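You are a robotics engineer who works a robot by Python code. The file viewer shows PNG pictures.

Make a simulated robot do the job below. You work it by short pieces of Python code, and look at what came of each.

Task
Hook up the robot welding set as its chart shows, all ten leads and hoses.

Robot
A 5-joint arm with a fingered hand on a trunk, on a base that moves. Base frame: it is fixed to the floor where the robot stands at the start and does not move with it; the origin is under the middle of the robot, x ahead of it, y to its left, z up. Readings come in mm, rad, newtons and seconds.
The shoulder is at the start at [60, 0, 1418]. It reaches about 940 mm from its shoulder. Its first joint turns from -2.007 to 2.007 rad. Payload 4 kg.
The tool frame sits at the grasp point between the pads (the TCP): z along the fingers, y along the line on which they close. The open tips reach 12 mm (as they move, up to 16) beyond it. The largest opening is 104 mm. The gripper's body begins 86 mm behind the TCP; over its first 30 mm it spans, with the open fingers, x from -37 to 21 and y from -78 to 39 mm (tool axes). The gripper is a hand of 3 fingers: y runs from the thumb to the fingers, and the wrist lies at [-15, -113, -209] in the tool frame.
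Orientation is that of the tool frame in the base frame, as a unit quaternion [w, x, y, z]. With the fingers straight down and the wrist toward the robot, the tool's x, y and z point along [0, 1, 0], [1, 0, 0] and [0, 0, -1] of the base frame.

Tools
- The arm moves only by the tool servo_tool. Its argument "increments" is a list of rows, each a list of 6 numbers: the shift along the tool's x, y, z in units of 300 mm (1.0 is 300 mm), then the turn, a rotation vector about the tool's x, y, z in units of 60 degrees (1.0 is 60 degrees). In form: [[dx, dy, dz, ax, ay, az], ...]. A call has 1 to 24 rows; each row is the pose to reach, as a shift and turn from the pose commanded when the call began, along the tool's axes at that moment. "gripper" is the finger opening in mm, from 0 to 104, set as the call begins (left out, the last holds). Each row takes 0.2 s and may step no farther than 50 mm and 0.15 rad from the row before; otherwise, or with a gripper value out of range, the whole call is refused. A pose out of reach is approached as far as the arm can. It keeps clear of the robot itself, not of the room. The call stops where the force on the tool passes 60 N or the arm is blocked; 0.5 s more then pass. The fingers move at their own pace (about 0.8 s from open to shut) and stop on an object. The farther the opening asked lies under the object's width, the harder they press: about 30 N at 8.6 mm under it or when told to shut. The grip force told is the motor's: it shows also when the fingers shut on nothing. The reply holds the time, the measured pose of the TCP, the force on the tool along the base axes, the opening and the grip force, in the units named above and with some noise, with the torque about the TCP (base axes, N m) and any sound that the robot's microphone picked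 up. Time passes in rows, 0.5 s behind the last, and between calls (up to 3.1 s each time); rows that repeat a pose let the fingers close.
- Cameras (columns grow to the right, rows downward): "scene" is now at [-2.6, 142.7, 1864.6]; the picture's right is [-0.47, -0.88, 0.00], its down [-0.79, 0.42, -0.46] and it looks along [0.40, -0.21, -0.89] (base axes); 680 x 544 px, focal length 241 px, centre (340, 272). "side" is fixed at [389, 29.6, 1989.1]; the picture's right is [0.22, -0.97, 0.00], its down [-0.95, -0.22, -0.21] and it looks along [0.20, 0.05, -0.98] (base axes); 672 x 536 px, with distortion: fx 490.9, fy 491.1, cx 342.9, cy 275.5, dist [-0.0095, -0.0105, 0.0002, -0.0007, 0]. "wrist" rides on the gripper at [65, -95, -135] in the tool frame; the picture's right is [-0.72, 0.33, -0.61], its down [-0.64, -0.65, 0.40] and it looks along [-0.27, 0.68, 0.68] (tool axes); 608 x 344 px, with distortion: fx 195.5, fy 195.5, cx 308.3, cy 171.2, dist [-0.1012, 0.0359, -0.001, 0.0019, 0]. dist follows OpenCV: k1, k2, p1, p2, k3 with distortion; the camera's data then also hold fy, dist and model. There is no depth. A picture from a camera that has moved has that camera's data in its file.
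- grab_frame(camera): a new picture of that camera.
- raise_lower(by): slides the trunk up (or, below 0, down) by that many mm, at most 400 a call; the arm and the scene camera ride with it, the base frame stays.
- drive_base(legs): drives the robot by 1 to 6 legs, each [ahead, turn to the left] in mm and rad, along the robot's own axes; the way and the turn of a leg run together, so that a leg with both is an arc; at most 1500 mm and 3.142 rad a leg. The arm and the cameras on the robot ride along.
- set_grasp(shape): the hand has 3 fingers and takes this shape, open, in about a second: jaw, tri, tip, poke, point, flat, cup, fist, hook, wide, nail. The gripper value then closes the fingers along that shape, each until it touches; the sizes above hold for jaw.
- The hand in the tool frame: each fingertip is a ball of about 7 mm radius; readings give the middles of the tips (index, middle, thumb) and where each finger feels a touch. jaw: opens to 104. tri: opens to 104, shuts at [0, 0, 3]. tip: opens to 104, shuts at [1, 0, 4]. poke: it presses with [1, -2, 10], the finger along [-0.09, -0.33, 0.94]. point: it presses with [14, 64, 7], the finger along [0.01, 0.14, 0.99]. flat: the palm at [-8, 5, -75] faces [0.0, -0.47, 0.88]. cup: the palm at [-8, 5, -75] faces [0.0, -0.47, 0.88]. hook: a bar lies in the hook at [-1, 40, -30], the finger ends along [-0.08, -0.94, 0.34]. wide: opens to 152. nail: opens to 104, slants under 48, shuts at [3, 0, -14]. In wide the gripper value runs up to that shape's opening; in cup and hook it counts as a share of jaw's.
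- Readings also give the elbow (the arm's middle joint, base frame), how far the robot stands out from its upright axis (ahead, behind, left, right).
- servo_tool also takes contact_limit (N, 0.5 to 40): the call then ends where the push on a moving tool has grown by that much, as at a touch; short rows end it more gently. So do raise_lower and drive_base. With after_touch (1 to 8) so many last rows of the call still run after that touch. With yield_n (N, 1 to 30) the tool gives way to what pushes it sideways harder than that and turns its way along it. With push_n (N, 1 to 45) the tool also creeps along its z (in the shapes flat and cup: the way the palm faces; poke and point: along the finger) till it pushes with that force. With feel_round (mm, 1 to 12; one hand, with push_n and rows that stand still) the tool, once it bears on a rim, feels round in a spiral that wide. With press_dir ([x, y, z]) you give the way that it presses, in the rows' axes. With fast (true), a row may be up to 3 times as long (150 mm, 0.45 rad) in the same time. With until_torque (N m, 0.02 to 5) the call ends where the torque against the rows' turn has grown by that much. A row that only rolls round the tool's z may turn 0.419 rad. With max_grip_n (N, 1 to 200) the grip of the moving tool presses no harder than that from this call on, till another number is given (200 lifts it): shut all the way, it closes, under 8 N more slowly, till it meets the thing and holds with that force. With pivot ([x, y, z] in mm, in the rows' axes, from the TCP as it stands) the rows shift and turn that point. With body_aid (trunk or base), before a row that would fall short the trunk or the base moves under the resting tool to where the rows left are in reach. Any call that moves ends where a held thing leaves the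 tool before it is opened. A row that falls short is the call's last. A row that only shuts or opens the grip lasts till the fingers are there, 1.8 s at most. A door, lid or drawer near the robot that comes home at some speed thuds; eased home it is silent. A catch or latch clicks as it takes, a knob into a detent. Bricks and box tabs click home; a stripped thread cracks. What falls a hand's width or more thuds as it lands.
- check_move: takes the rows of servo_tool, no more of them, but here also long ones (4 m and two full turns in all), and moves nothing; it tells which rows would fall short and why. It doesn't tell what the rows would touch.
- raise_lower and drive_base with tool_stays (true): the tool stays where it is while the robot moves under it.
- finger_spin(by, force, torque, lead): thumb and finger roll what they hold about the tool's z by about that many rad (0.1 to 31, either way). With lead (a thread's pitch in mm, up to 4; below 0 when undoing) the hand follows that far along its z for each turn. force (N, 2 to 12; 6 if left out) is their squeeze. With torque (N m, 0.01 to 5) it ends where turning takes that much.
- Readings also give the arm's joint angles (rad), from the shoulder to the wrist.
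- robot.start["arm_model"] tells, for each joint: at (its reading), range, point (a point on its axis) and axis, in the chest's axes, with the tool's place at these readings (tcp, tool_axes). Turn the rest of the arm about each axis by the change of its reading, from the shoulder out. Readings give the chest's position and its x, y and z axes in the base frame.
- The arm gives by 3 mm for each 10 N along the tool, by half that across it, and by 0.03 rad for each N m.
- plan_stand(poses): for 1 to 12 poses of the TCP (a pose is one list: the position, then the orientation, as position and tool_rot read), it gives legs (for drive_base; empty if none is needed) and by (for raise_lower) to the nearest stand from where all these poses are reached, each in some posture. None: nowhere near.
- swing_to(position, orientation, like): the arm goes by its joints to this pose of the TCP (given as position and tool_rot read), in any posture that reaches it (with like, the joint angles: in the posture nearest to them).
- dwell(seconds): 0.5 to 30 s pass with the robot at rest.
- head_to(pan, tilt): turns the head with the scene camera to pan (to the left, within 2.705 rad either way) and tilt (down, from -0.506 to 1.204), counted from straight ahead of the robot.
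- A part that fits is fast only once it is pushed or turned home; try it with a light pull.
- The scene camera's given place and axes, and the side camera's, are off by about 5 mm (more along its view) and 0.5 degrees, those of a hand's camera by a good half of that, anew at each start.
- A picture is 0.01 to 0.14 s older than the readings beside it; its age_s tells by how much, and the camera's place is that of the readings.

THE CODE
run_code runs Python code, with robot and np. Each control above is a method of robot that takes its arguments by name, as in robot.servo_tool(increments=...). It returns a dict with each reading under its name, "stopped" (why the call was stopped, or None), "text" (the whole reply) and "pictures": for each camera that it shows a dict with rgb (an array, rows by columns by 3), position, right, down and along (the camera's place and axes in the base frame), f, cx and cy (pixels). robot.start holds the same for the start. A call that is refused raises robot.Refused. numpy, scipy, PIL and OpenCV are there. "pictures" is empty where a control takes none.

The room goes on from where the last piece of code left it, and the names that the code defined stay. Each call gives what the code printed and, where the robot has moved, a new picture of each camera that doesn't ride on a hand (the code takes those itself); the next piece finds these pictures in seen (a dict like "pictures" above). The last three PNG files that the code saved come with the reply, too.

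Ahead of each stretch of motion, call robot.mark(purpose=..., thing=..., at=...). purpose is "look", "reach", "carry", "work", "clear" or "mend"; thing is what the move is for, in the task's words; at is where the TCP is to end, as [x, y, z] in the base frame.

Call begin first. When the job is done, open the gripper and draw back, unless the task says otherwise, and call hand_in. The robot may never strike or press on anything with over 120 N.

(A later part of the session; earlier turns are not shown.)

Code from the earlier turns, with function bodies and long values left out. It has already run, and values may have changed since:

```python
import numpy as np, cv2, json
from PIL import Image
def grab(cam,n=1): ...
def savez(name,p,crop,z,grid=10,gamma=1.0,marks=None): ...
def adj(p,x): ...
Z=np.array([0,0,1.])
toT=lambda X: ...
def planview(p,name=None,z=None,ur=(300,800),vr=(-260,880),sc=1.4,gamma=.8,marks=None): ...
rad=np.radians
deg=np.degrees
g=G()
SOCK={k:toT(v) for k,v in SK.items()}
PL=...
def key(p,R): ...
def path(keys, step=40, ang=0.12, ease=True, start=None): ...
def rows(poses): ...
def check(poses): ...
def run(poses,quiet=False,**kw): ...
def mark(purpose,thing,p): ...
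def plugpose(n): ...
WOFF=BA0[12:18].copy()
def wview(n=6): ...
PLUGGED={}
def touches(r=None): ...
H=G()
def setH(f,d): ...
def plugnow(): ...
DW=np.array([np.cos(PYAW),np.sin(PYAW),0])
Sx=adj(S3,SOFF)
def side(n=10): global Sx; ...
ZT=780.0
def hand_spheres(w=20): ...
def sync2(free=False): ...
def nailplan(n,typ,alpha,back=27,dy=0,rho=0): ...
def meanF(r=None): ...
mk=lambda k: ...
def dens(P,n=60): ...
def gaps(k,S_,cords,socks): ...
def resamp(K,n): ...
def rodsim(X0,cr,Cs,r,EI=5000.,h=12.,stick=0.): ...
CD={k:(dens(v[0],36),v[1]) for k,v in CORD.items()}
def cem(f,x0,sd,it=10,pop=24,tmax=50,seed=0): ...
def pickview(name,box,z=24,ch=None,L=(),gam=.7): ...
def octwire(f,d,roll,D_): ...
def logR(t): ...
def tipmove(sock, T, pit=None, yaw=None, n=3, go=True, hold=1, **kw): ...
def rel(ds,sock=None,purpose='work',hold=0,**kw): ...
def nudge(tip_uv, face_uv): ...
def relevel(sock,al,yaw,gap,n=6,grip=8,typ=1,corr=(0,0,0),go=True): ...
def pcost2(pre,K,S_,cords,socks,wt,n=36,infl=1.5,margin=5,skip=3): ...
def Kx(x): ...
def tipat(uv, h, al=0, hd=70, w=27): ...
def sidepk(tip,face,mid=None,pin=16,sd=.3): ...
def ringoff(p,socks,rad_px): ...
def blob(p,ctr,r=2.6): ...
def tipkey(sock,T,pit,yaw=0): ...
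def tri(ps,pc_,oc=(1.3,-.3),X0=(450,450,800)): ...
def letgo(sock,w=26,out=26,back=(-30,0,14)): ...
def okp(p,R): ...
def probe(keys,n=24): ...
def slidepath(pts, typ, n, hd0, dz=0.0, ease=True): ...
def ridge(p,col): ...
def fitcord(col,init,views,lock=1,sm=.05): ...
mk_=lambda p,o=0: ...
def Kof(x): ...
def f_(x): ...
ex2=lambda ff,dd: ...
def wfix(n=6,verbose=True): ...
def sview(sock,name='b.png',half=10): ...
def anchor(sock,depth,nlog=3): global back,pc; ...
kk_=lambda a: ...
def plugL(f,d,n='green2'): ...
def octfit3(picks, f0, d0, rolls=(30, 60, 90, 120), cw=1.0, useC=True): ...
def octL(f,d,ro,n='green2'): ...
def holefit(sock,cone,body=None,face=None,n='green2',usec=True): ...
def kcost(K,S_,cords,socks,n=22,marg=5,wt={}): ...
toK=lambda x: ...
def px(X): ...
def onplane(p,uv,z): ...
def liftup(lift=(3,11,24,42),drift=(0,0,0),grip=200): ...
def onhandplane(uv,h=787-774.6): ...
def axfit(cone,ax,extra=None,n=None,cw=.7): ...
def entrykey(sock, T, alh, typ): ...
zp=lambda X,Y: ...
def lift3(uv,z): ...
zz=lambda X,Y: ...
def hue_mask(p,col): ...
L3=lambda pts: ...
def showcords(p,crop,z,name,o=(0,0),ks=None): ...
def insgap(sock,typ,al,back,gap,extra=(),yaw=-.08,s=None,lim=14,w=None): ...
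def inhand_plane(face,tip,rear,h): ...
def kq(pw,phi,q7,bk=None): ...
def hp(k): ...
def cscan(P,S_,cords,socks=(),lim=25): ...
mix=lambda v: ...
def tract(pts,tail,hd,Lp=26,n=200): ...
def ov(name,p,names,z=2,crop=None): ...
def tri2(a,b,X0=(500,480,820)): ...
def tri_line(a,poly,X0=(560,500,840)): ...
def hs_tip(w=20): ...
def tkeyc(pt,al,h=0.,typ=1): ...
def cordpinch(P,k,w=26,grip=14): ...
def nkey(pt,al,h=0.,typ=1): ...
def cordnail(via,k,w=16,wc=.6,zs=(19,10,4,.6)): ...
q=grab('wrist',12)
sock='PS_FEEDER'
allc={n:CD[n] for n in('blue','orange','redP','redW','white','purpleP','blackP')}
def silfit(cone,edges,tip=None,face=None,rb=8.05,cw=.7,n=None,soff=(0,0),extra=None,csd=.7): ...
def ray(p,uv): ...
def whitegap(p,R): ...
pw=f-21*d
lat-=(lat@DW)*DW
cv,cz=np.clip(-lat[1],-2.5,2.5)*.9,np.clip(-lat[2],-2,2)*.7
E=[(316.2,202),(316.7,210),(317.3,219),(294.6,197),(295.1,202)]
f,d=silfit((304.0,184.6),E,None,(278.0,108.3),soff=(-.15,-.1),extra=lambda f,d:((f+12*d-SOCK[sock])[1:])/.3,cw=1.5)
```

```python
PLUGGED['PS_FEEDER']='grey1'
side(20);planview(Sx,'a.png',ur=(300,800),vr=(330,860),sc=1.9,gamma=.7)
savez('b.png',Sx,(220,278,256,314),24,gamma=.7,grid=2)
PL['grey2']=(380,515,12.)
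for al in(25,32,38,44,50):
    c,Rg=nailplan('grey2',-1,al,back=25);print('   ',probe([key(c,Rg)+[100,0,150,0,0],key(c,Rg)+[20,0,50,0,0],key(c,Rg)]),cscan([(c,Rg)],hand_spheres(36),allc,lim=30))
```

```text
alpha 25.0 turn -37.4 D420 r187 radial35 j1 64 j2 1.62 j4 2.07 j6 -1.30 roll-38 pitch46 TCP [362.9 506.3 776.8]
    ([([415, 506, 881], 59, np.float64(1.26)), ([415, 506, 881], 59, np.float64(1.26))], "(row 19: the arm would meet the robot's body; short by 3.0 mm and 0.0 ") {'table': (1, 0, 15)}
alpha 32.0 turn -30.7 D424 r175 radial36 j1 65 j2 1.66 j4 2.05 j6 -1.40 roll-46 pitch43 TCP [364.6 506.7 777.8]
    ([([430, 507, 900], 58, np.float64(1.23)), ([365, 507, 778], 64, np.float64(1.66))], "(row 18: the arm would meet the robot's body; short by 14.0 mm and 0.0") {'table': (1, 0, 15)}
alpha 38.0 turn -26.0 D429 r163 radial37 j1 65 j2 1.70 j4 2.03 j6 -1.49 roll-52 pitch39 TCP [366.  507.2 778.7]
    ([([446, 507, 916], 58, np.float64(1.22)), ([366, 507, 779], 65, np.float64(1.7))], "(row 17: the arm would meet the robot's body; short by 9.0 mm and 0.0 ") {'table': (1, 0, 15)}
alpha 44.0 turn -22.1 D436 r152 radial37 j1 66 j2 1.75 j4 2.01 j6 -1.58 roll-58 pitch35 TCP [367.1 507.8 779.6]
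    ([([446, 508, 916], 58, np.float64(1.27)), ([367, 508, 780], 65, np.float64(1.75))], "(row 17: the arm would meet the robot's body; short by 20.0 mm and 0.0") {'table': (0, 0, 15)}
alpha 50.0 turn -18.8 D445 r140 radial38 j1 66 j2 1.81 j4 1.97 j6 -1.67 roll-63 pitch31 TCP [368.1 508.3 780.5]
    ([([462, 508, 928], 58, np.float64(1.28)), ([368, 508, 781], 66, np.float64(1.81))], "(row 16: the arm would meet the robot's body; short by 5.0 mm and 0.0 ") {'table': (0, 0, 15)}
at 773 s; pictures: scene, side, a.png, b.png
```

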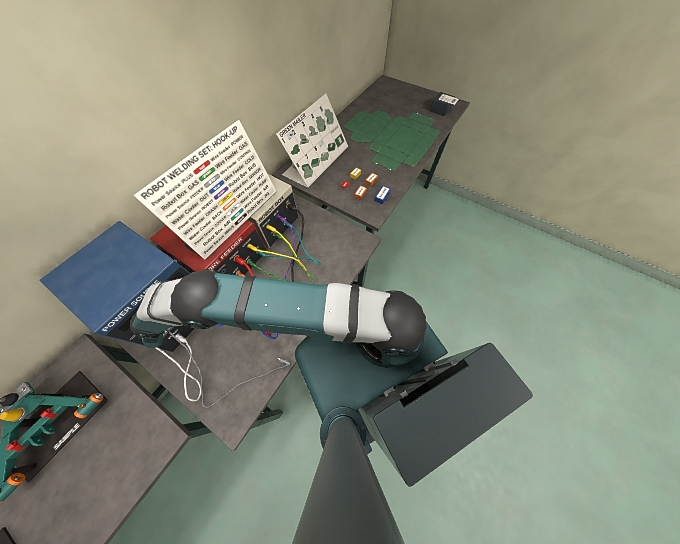

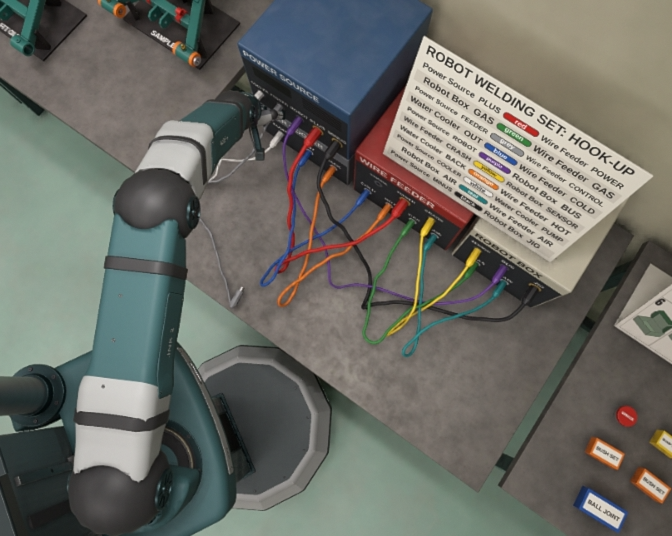

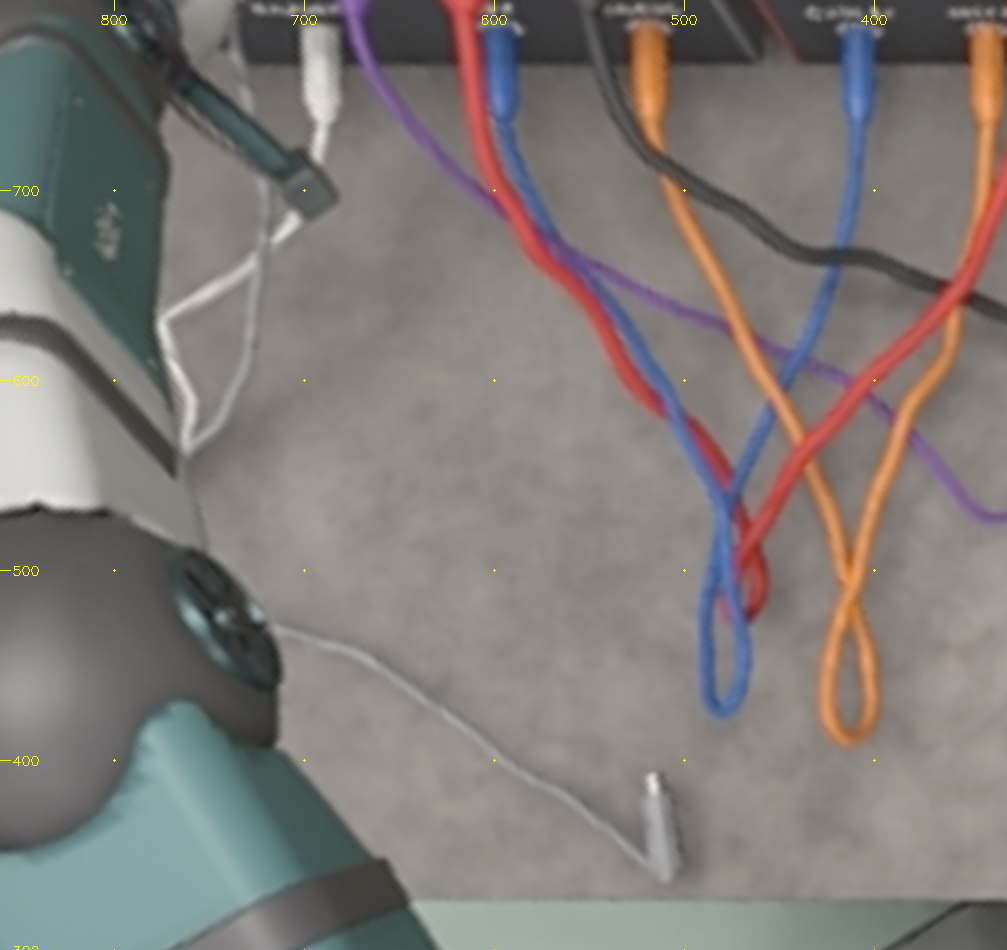

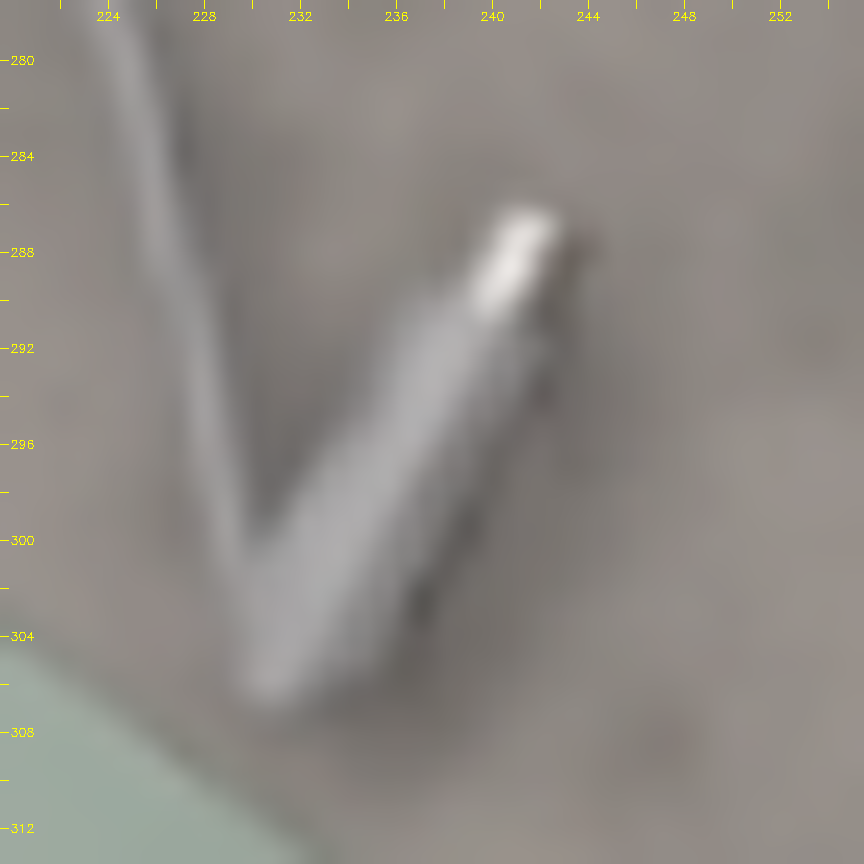

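```python
B_=[onplane(Sx,np.array(a),ZT+7.9) for a in[(242.2,286.5),(239.7,290.8),(236,298),(231.3,306.6)]];print(np.round(B_,1))
C_=np.array([onplane(Sx,np.array(a),ZT+4) for a in[(229,299),(227.8,292),(226.2,286),(224.7,280)]]);print(C_.round(1))
dd=B_[0]-B_[3];hd2=deg(np.arctan2(dd[1],dd[0]));print(hd2,np.linalg.norm(dd))
PL['grey2']=(B_[1][0],B_[1][1],hd2)
for bk in(19,24):
  for al in(22,26,29,32,38):
    c,Rg=nailplan('grey2',-1,al,back=bk);kg=key(c,Rg)
    K=resamp([key(g.cp,g.cR),kg+[200,100,150,0,0],kg+[60,40,40,0,0],kg+[0,0,20,0,0],kg],20)[1:]
    t=robot.check_move(increments=rows([mk(k) for k in K]+[mk(kg+[0,0,20,0,0]),mk(kg)]))['text'];print('    ',t[:420].replace('\n',' | '))
for yaw in(-.1,0,.15,.3):
  print(yaw,[(al,insgap('WF_CONTROL',-1,al,20,0,yaw=yaw,lim=8)) for al in(20,30,40)])
```

```text
[[393.3 516.5 787.9]
 [381.  514.8 787.9]
 [361.4 511.1 787.9]
 [337.6 507.3 787.9]]
[[349.3 524.9 784. ]
 [361.5 538.3 784. ]
 [371.1 551.1 784. ]
 [381.  563.7 784. ]]
9.41041618296192 56.40347964545361
alpha 22.0 turn -38.4 D423 r198 radial35 j1 63 j2 1.60 j4 2.06 j6 -1.25 roll-34 pitch48 TCP [368.9 508.1 776.4]
     every row is in reach | fingertips at the last pose, as now bent (base frame): [[535.0, 342.0, 786.0], [522.0, 341.0, 833.0], [513.0, 330.0, 786.0]]
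alpha 26.0 turn -34.2 D424 r192 radial35 j1 64 j2 1.62 j4 2.05 j6 -1.30 roll-39 pitch46 TCP [369.9 508.2 777. ]
     every row is in reach | fingertips at the last pose, as now bent (base frame): [[535.0, 342.0, 786.0], [520.0, 343.0, 833.0], [514.0, 329.0, 786.0]]
alpha 29.0 turn -31.3 D425 r187 radial35 j1 64 j2 1.63 j4 2.05 j6 -1.34 roll-43 pitch44 TCP [370.7 508.4 777.4]
     every row is in reach | fingertips at the last pose, as now bent (base frame): [[534.0, 342.0, 786.0], [518.0, 344.0, 832.0], [515.0, 328.0, 786.0]]
alpha 32.0 turn -28.6 D427 r182 radial36 j1 64 j2 1.65 j4 2.04 j6 -1.38 roll-46 pitch43 TCP [371.4 508.6 777.8]
     every row is in reach | fingertips at the last pose, as now bent (base frame): [[534.0, 342.0, 786.0], [516.0, 345.0, 831.0], [515.0, 327.0, 785.0]]
alpha 38.0 turn -23.8 D431 r170 radial36 j1 65 j2 1.70 j4 2.03 j6 -1.47 roll-52 pitch39 TCP [372.7 509.1 778.7]
     every row is in reach | fingertips at the last pose, as now bent (base frame): [[534.0, 343.0, 786.0], [512.0, 347.0, 829.0], [516.0, 326.0, 785.0]]
alpha 22.0 turn -38.1 D421 r194 radial35 j1 64 j2 1.60 j4 2.06 j6 -1.26 roll-34 pitch48 TCP [364.  507.3 776.4]
     every row is in reach | fingertips at the last pose, as now bent (base frame): [[530.0, 343.0, 786.0], [518.0, 342.0, 833.0], [509.0, 331.0, 786.0]]
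alpha 26.0 turn -33.8 D422 r188 radial35 j1 64 j2 1.62 j4 2.06 j6 -1.31 roll-39 pitch46 TCP [365.  507.5 777. ]
     every row is in reach | fingertips at the last pose, as now bent (base frame): [[530.0, 343.0, 786.0], [515.0, 344.0, 833.0], [509.0, 330.0, 786.0]]
alpha 29.0 turn -30.9 D423 r183 radial36 j1 64 j2 1.64 j4 2.06 j6 -1.35 roll-43 pitch44 TCP [365.7 507.6 777.4]
     every row is in reach | fingertips at the last pose, as now bent (base frame): [[530.0, 343.0, 786.0], [513.0, 345.0, 832.0], [510.0, 329.0, 785.0]]
alpha 32.0 turn -28.2 D425 r177 radial36 j1 65 j2 1.66 j4 2.05 j6 -1.39 roll-46 pitch43 TCP [366.5 507.8 777.8]
     every row is in reach | fingertips at the last pose, as now bent (base frame): [[529.0, 343.0, 786.0], [511.0, 346.0, 831.0], [510.0, 328.0, 785.0]]
alpha 38.0 turn -23.4 D430 r166 radial37 j1 65 j2 1.70 j4 2.03 j6 -1.48 roll-52 pitch39 TCP [367.8 508.3 778.7]
     every row is in reach | fingertips at the last pose, as now bent (base frame): [[529.0, 344.0, 786.0], [507.0, 348.0, 829.0], [511.0, 327.0, 785.0]]
-0.1 [(20, ('D655 q7 -100', {'WF': (4, 28)})), (30, ('D627 q7 -106', {})), (40, ('D604 q7 -113', {}))]
0 [(20, ('D644 q7 -95', {'WF': (4, 11)})), (30, ('D617 q7 -101', {'WF': (7, 11)})), (40, ('D595 q7 -108', {}))]
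0.15 [(20, ('D630 q7 -88', {'WF': (0, 11)})), (30, ('D605 q7 -94', {'WF': (4, 11)})), (40, ('D585 q7 -100', {}))]
0.3 [(20, ('D618 q7 -81', {'WF': (-3, 11)})), (30, ('D595 q7 -86', {'WF': (0, 11)})), (40, ('D578 q7 -92', {'WF': (4, 11)}))]
at 773 s; pictures: scene, side
```

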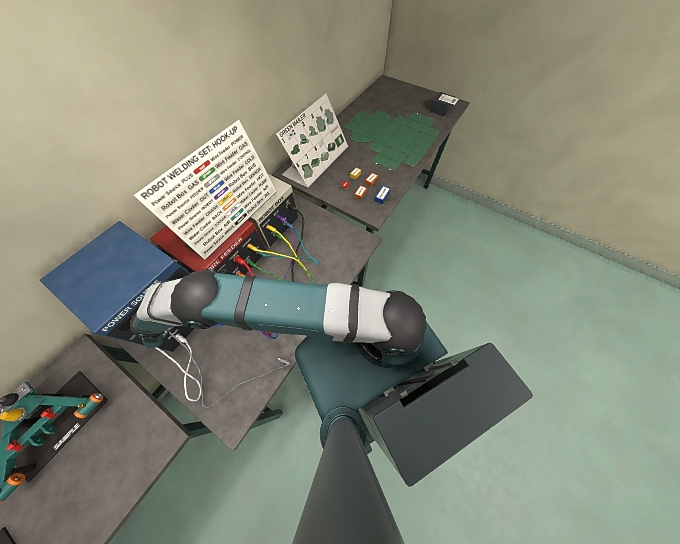

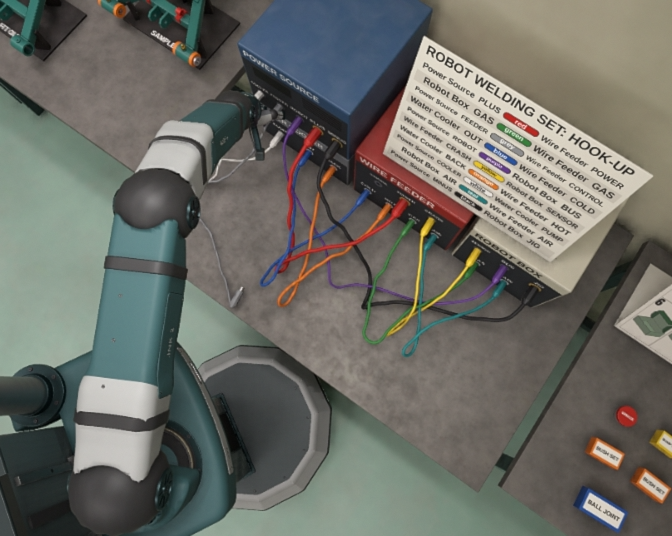

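```python
wfix(8,verbose=False)
CD['greyP']=(dens([(722,649,984),(690,649,975),(660,652,950),(630,660,915),(595,675,875),(560,705,835),(525,742,800),(490,745,784),(468,715,783),(452,668,783),(410,607,783),(381,564,783)],80),2.6)
ov('a.png',q,['greyP','white']);sc_=grab('scene',4);ov('b.png',sc_,['greyP','white'],z=6,crop=(140,310,300,450))
allc['greyP']=CD['greyP']
H.n='grey1'
c,Rg=nailplan('grey2',-1,40,back=17);kg=key(c,Rg)
kc=key(g.cp,g.cR);k0=kc.copy();df=g.p-g.cp;k0[:3]=g.cp+df*[1,.5,.5]-DW*.8;zt=g.cR[:,2];print(df,zt,g.cR[:,1])
mix=lambda p,t,dphi=0:np.r_[p,kc[3:]*(1-t)+kg[3:]*t+[rad(dphi),0]]
ks=[k0+np.r_[-zt*24,0,0],k0+np.r_[-zt*40+np.array([-16,-4,12]),0,0],mix((640,622,1020),.15),mix((555,590,965),.42),mix((480,560,890),.68,3),mix((420,532,836),.9,3),kg+[8,2,30,0,0]]
P=path(ks,step=38,start=k0);print(len(P),check([mk(k0)]+P).split('\n')[0])
print(cscan(P,hand_spheres(21),allc,['PS_COOLER','PS_ROBOT','PS_FEEDER'],lim=30));S8=hand_spheres(20);print([whitegap(*p_) for p_ in [mk(k0)]+P[:4]])
```

```text
alpha 40.0 turn -22.6 D434 r168 radial36 j1 65 j2 1.71 j4 2.02 j6 -1.49 roll-54 pitch38 TCP [375.1 509.5 779. ]
[-5.227  0.004 -1.397] [ 0.735 -0.279 -0.618] [-0.145  0.826 -0.545]
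15 every row is in reach
{'white': (-3, 0, 4), 'greyP': (14, 0, 15), 'PS_COOLER': (4, 0, 2), 'PS_FEEDER': (7, 0, 15), 'panel': (28, 0, 16), 'blue': (29, 11, 18)}
[(2.6, 11), (7.4, 2), (33.7, 2), (67.5, 2), (100.4, 2)]
at 773 s; pictures: scene, side, a.png, b.png
```

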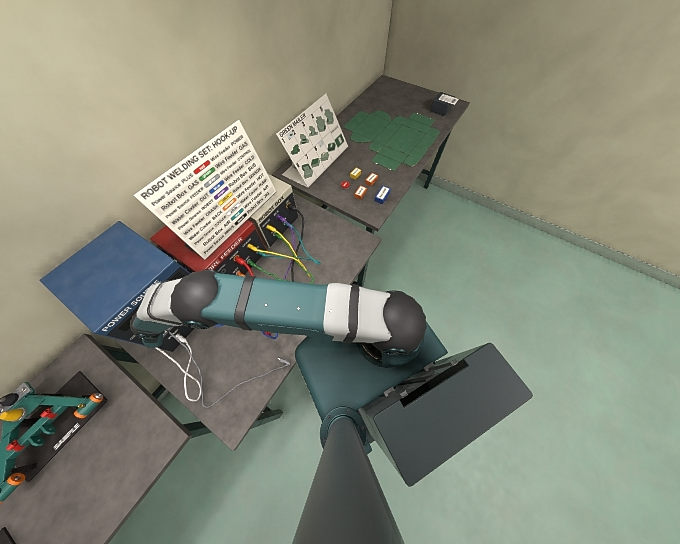

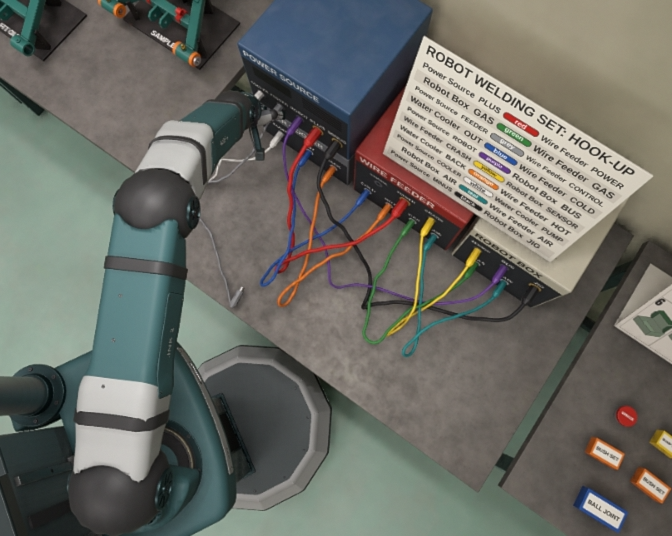

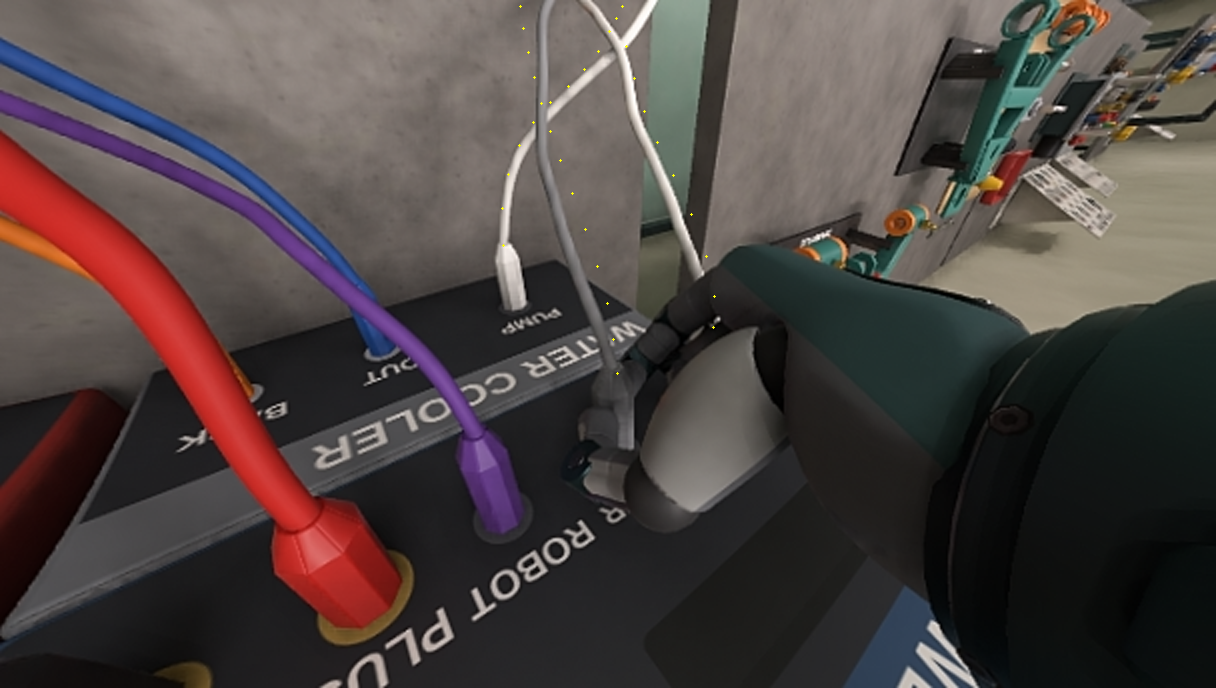

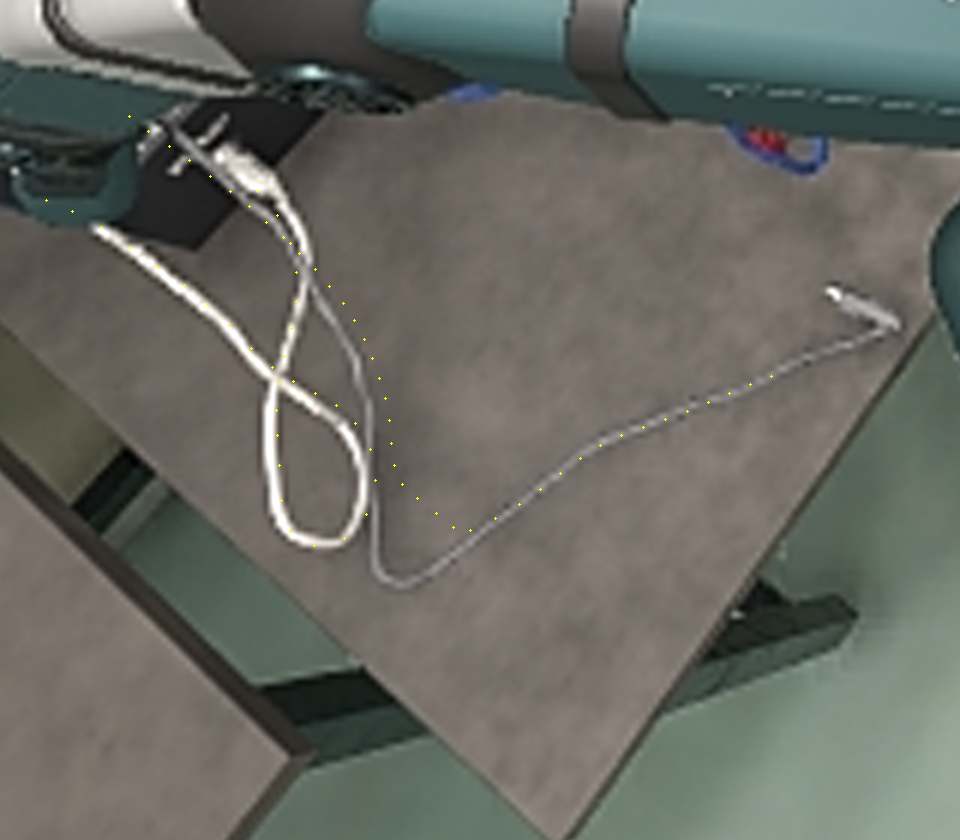

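```python
mark('clear','grey lead',P[2][0]);run([mk((kc+k0)/2),mk(k0)],quiet=True);print('unloaded F',g.F.round(1))
H.n='grey2';mark('reach','grey lead',kg[:3])
r=run([mk(k0)]*2+P,gripper=21,max_grip_n=8);sync2(True)
q=grab('wrist',12);side(16);planview(Sx,'a.png',ur=(300,800),vr=(330,860),sc=1.9,gamma=.7)
Image.fromarray(cv2.resize(q['rgb'],None,fx=2,fy=2,interpolation=cv2.INTER_CUBIC)).save('c.png')
savez('b.png',q,(240,150,340,260),9,gamma=.7,grid=5)
```

```text
t 773.8 p [753.8 648.2 975.4] F [-2.5 -4.   1. ] open 2.7 grip 24.0 stop None ['stops so far: 1'] touch [[3.7, 3.6, -9.9], None, [4.0, -10.8, -8.8]]
unloaded F [-2.5 -4.   1. ]
t 778.6 p [383.7 513.8 807.6] F [-0.2  0.4 -0.6] open 21.4 grip 0.0 stop None ['stops so far: 1'] touch [None, None, None]
   off [ 0.6  2.3 -1.4] [-0.02 -0.11  0.24]
at 779 s; pictures: scene, side, a.png, c.png, b.png
```

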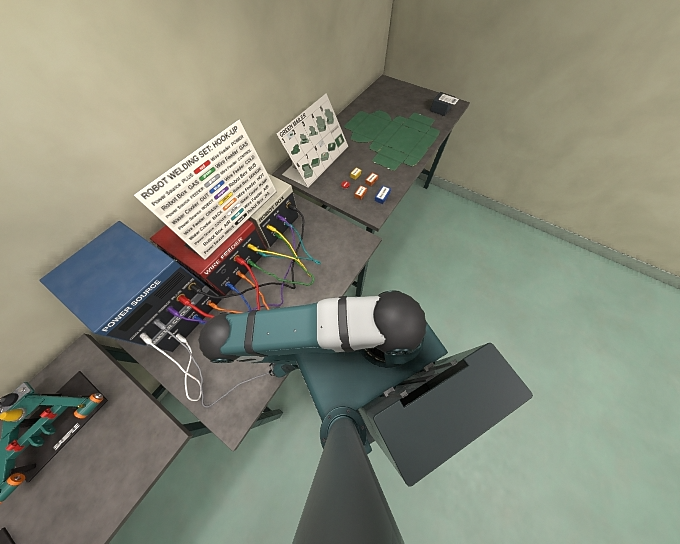

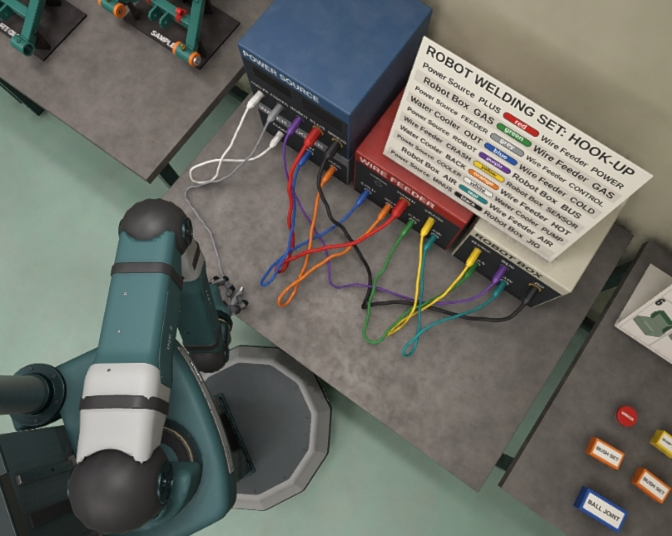

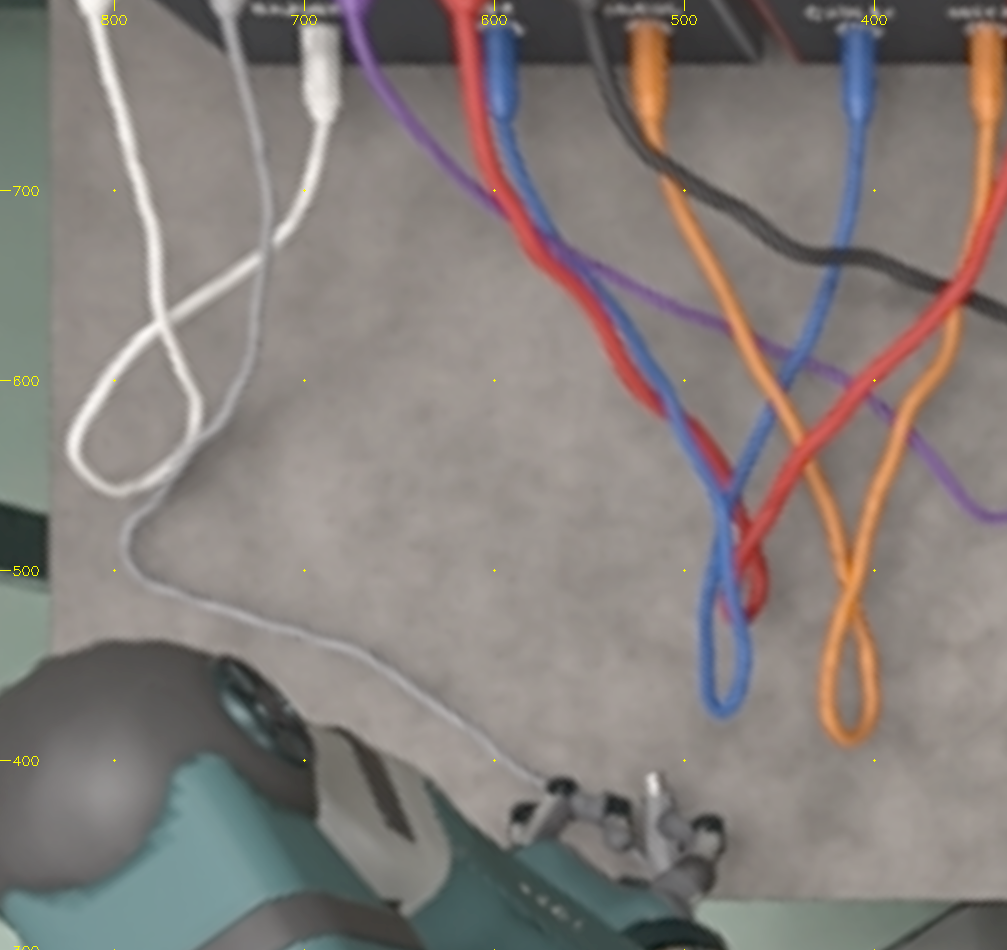

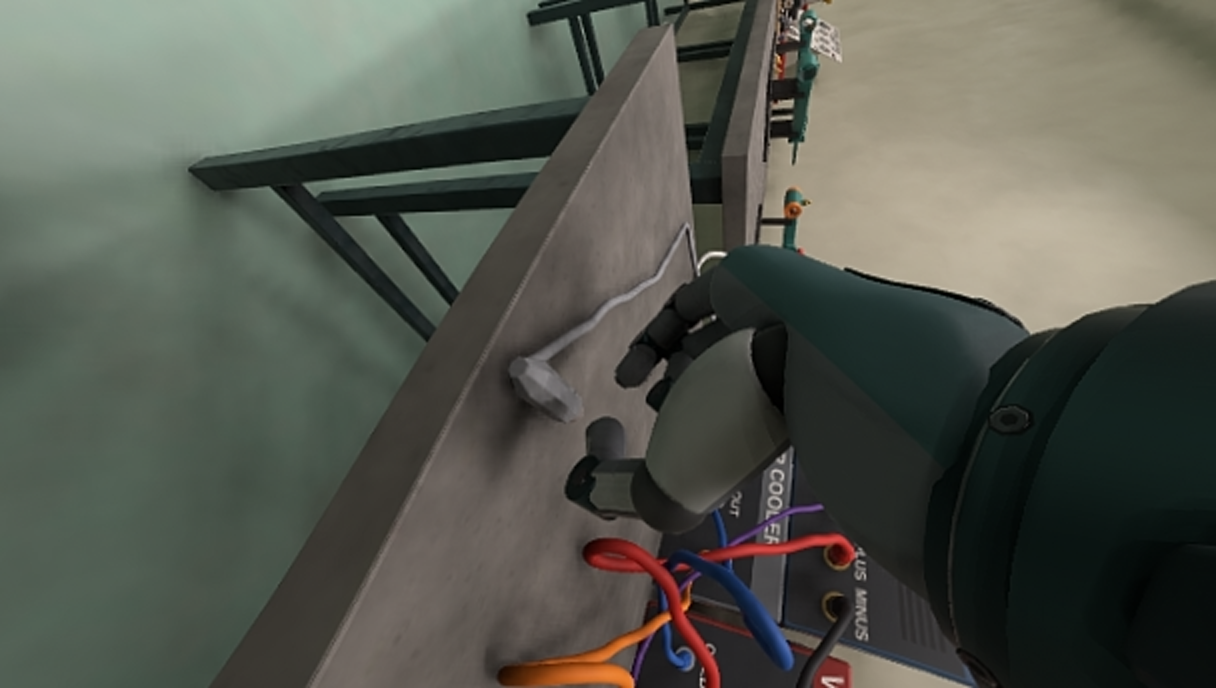

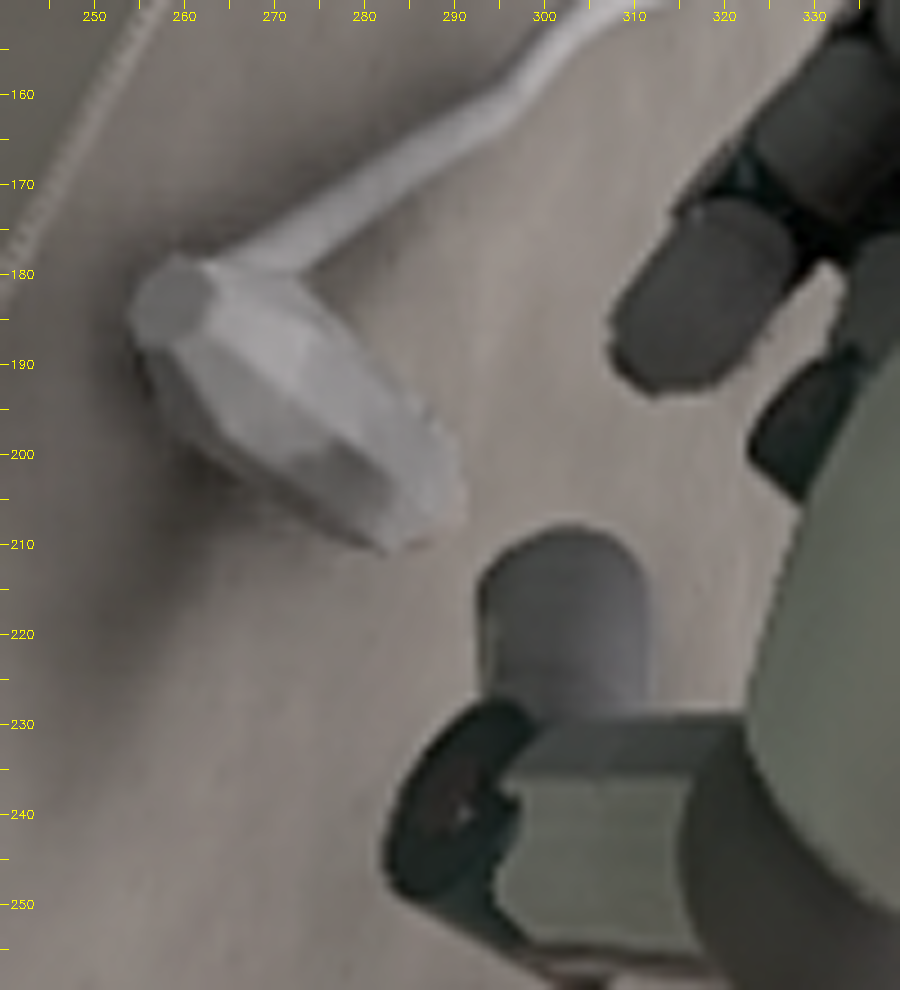

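```python
q=adj(wview(12),WOFF) if True else q
print(q['tp'],g.p)
zc=ZT+7.7
A_=[onplane(q,np.array(a),zc) for a in[(258.8,183.1),(282.3,202.3)]];print(np.round(A_,1),np.linalg.norm(A_[1]-A_[0]),deg(np.arctan2(*(A_[1]-A_[0])[1::-1])))
print(np.array([onplane(q,np.array(a),z_) for a,z_ in[((270,176.5),ZT+5.5),((283,168),ZT+4),((295,161.5),ZT+2.6)]]).round(1))
f,d,hd=plugpose('grey2');pickview('a.png',(248,155,312,218),z=15,L=plugL(f,d,'grey2')+[np.c_[C_[:,:2],[785.5,784,783,782.6]]],gam=.8)
```

```text
[383.667 513.838 807.614] [383.667 513.838 807.614]
[[336.4 507.2 787.7]
 [380.7 513.9 787.7]] 44.796737842777695 8.708881845652387
[[348.9 521.1 785.5]
 [364.4 540.8 784. ]
 [383.5 563.1 782.6]]
at 779 s; pictures: a.png
```

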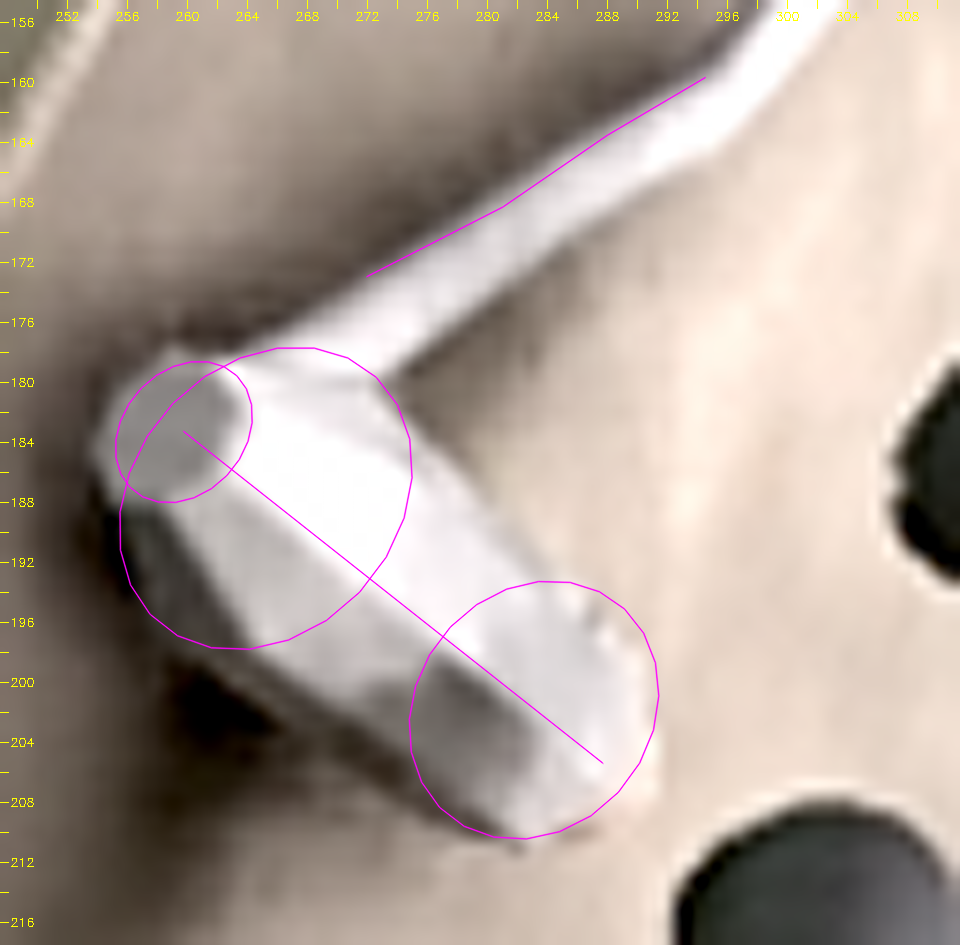

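```python
PL['grey2']=(380.8,514.3,9.0)
c,Rg=nailplan('grey2',-1,40,back=16.5,dy=-.6,rho=3);kg=key(c,Rg)
cord2={'c':(dens([(337,507.5,787.5),(348.9,521.1,785.5),(364.4,540.8,784),(383.5,563.1,782.6)]),2.6)}
print(gaps(kg,hand_spheres(23),cord2,[])['c'].min(1)[:6].round(1))
P=[mk(kg+[2.5,-1,h,0,0]) if h>15 else mk(kg+[0,0,h,0,0]) for h in(22,14,7.5,3,.3)]
ck=check(P);print(ck.split('\n')[0]);assert ck.startswith('every')
mark('reach','grey lead',c)
r=run(P,gripper=25,max_grip_n=8);print(r['fingertips'],touches())
q=adj(wview(8),WOFF);savez('a.png',q,(265,150,345,240),11,gamma=.7,grid=5);side(10);savez('b.png',Sx,(215,272,261,318),20,gamma=.7,grid=5)
```

```text
alpha 40.0 turn -23.9 D438 r162 radial36 j1 65 j2 1.74 j4 2.00 j6 -1.55 roll-52 pitch35 TCP [375.3 509.4 779. ]
[ 1.8 -0.5 -0.   9.6 21.8 29.1]
every row is in reach
t 779.8 p [374.1 506.4 780.7] F [-0.2 -0.5  0.1] open 25.0 grip 0.0 stop None ['stops so far: 1'] touch [None, None, None]
   off [-1.1 -2.4  1.4] [-0.2   0.11 -0.11]
[[3.1, 19.7, -14.7], [-8.9, -4.1, -47.1], [1.7, -19.8, -15.0]] [None, None, None]
at 780 s; pictures: scene, side, a.png, b.png
```

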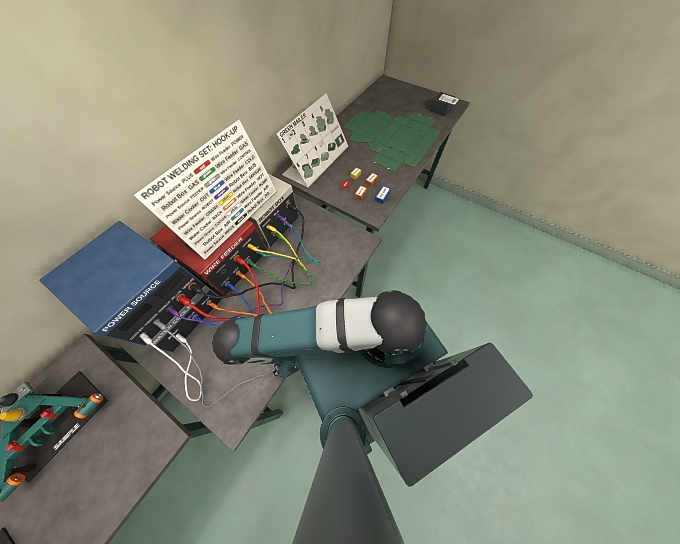

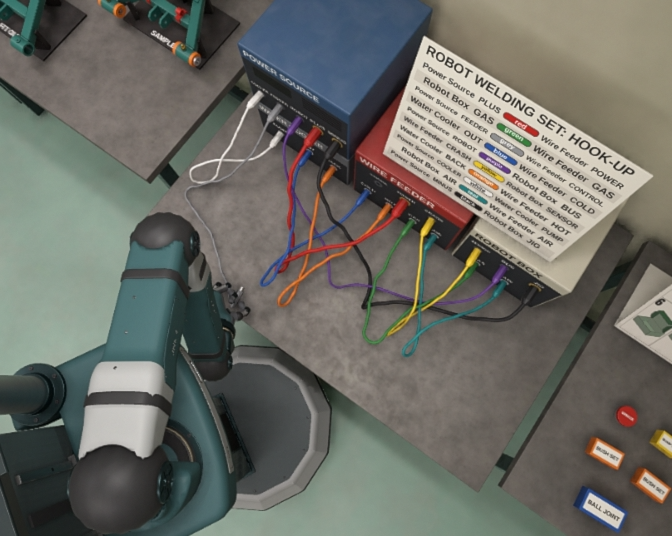

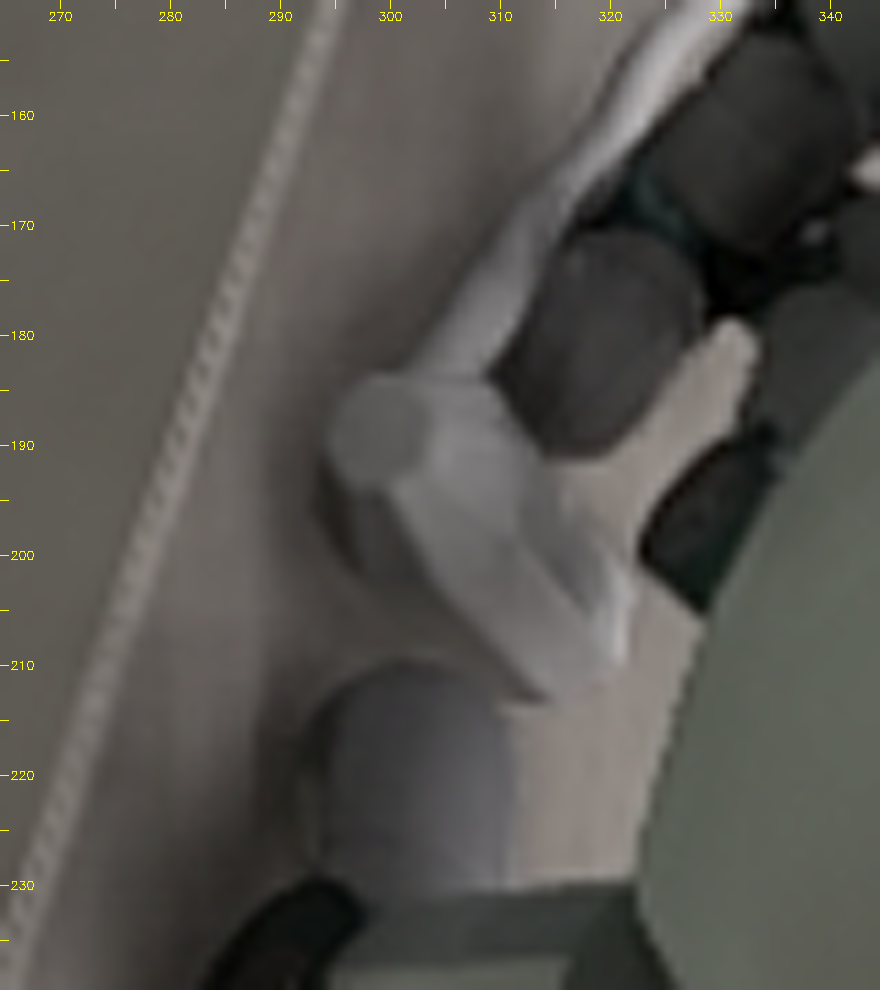

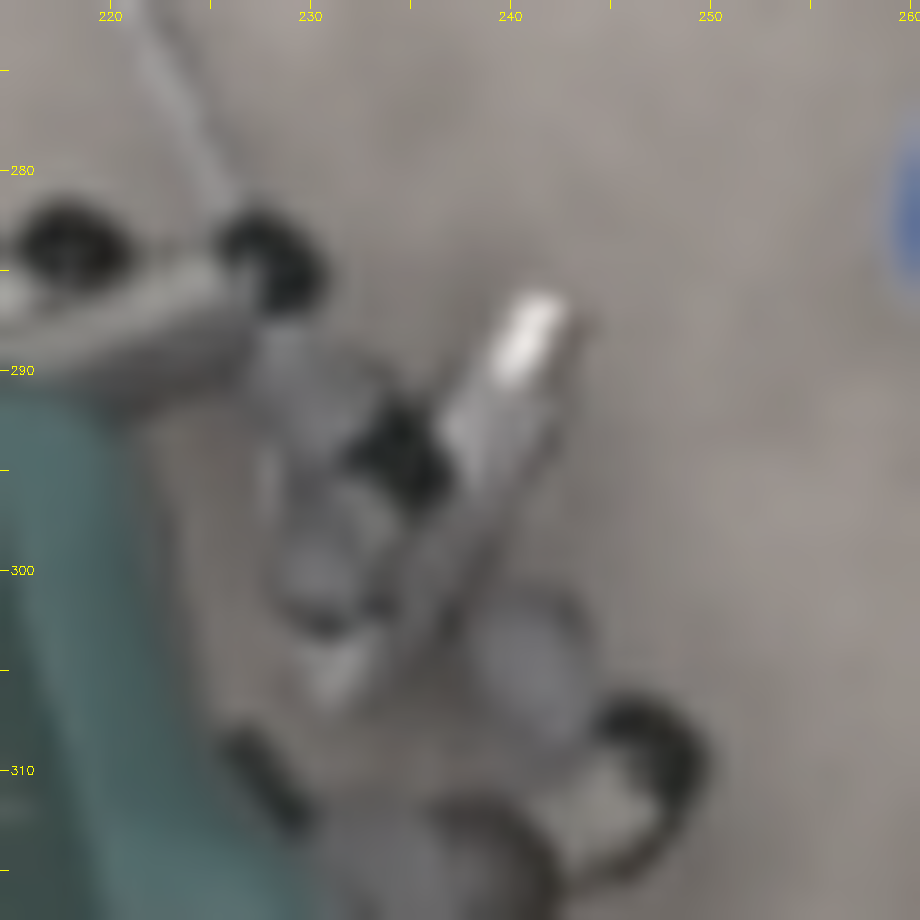

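```python
pd=[float(x) for x in g.cR.T@-Z]
r=run([(g.cp,g.cR)]*2,push_n=3,press_dir=pd,quiet=True);print('  pressed F',meanF().round(1),'z %.1f'%g.p[2],touches())
if not any(t is not None and (t[2]<-17 or abs(t[1])>27) for t in touches()[::2]) and g.p[2]<781.5:
    r=run([(g.cp,g.cR)]*5,gripper=0,max_grip_n=8,push_n=3,press_dir=pd);sync2();print(r['fingertips'],touches())
q=adj(wview(8),WOFF);savez('a.png',q,(265,150,345,240),11,gamma=.7,grid=5);side(10);savez('b.png',Sx,(215,272,261,318),20,gamma=.7,grid=5)
```

```text
t 780.5 p [372.9 507.2 778.9] F [-0.5  0.1  4.1] open 25.1 grip 0.1 stop None ['mean force: [-0.19, 0.22, 2.03]', 'stops so far: 1'] touch [None, None, [5.7, -20.5, -7.9]]
  pressed F [-0.3  0.1  2. ] z 778.9 [None, None, array([  5.7, -20.5,  -7.9])]
t 782.2 p [372.7 507.3 778.7] F [-1.1  1.1  3.6] open 13.9 grip 7.7 stop None ['mean force: [-0.28, 0.29, 3.45]', 'stops so far: 1'] touch [[0.6, 9.0, -7.7], None, [4.1, -8.7, -14.7]]
[[3.4, 14.0, -12.9], [-9.4, -3.1, -57.0], [2.0, -14.4, -15.5]] [array([ 0.6,  9. , -7.7]), None, array([  4.1,  -8.7, -14.7])]
at 782 s; pictures: scene, side, a.png, b.png
```

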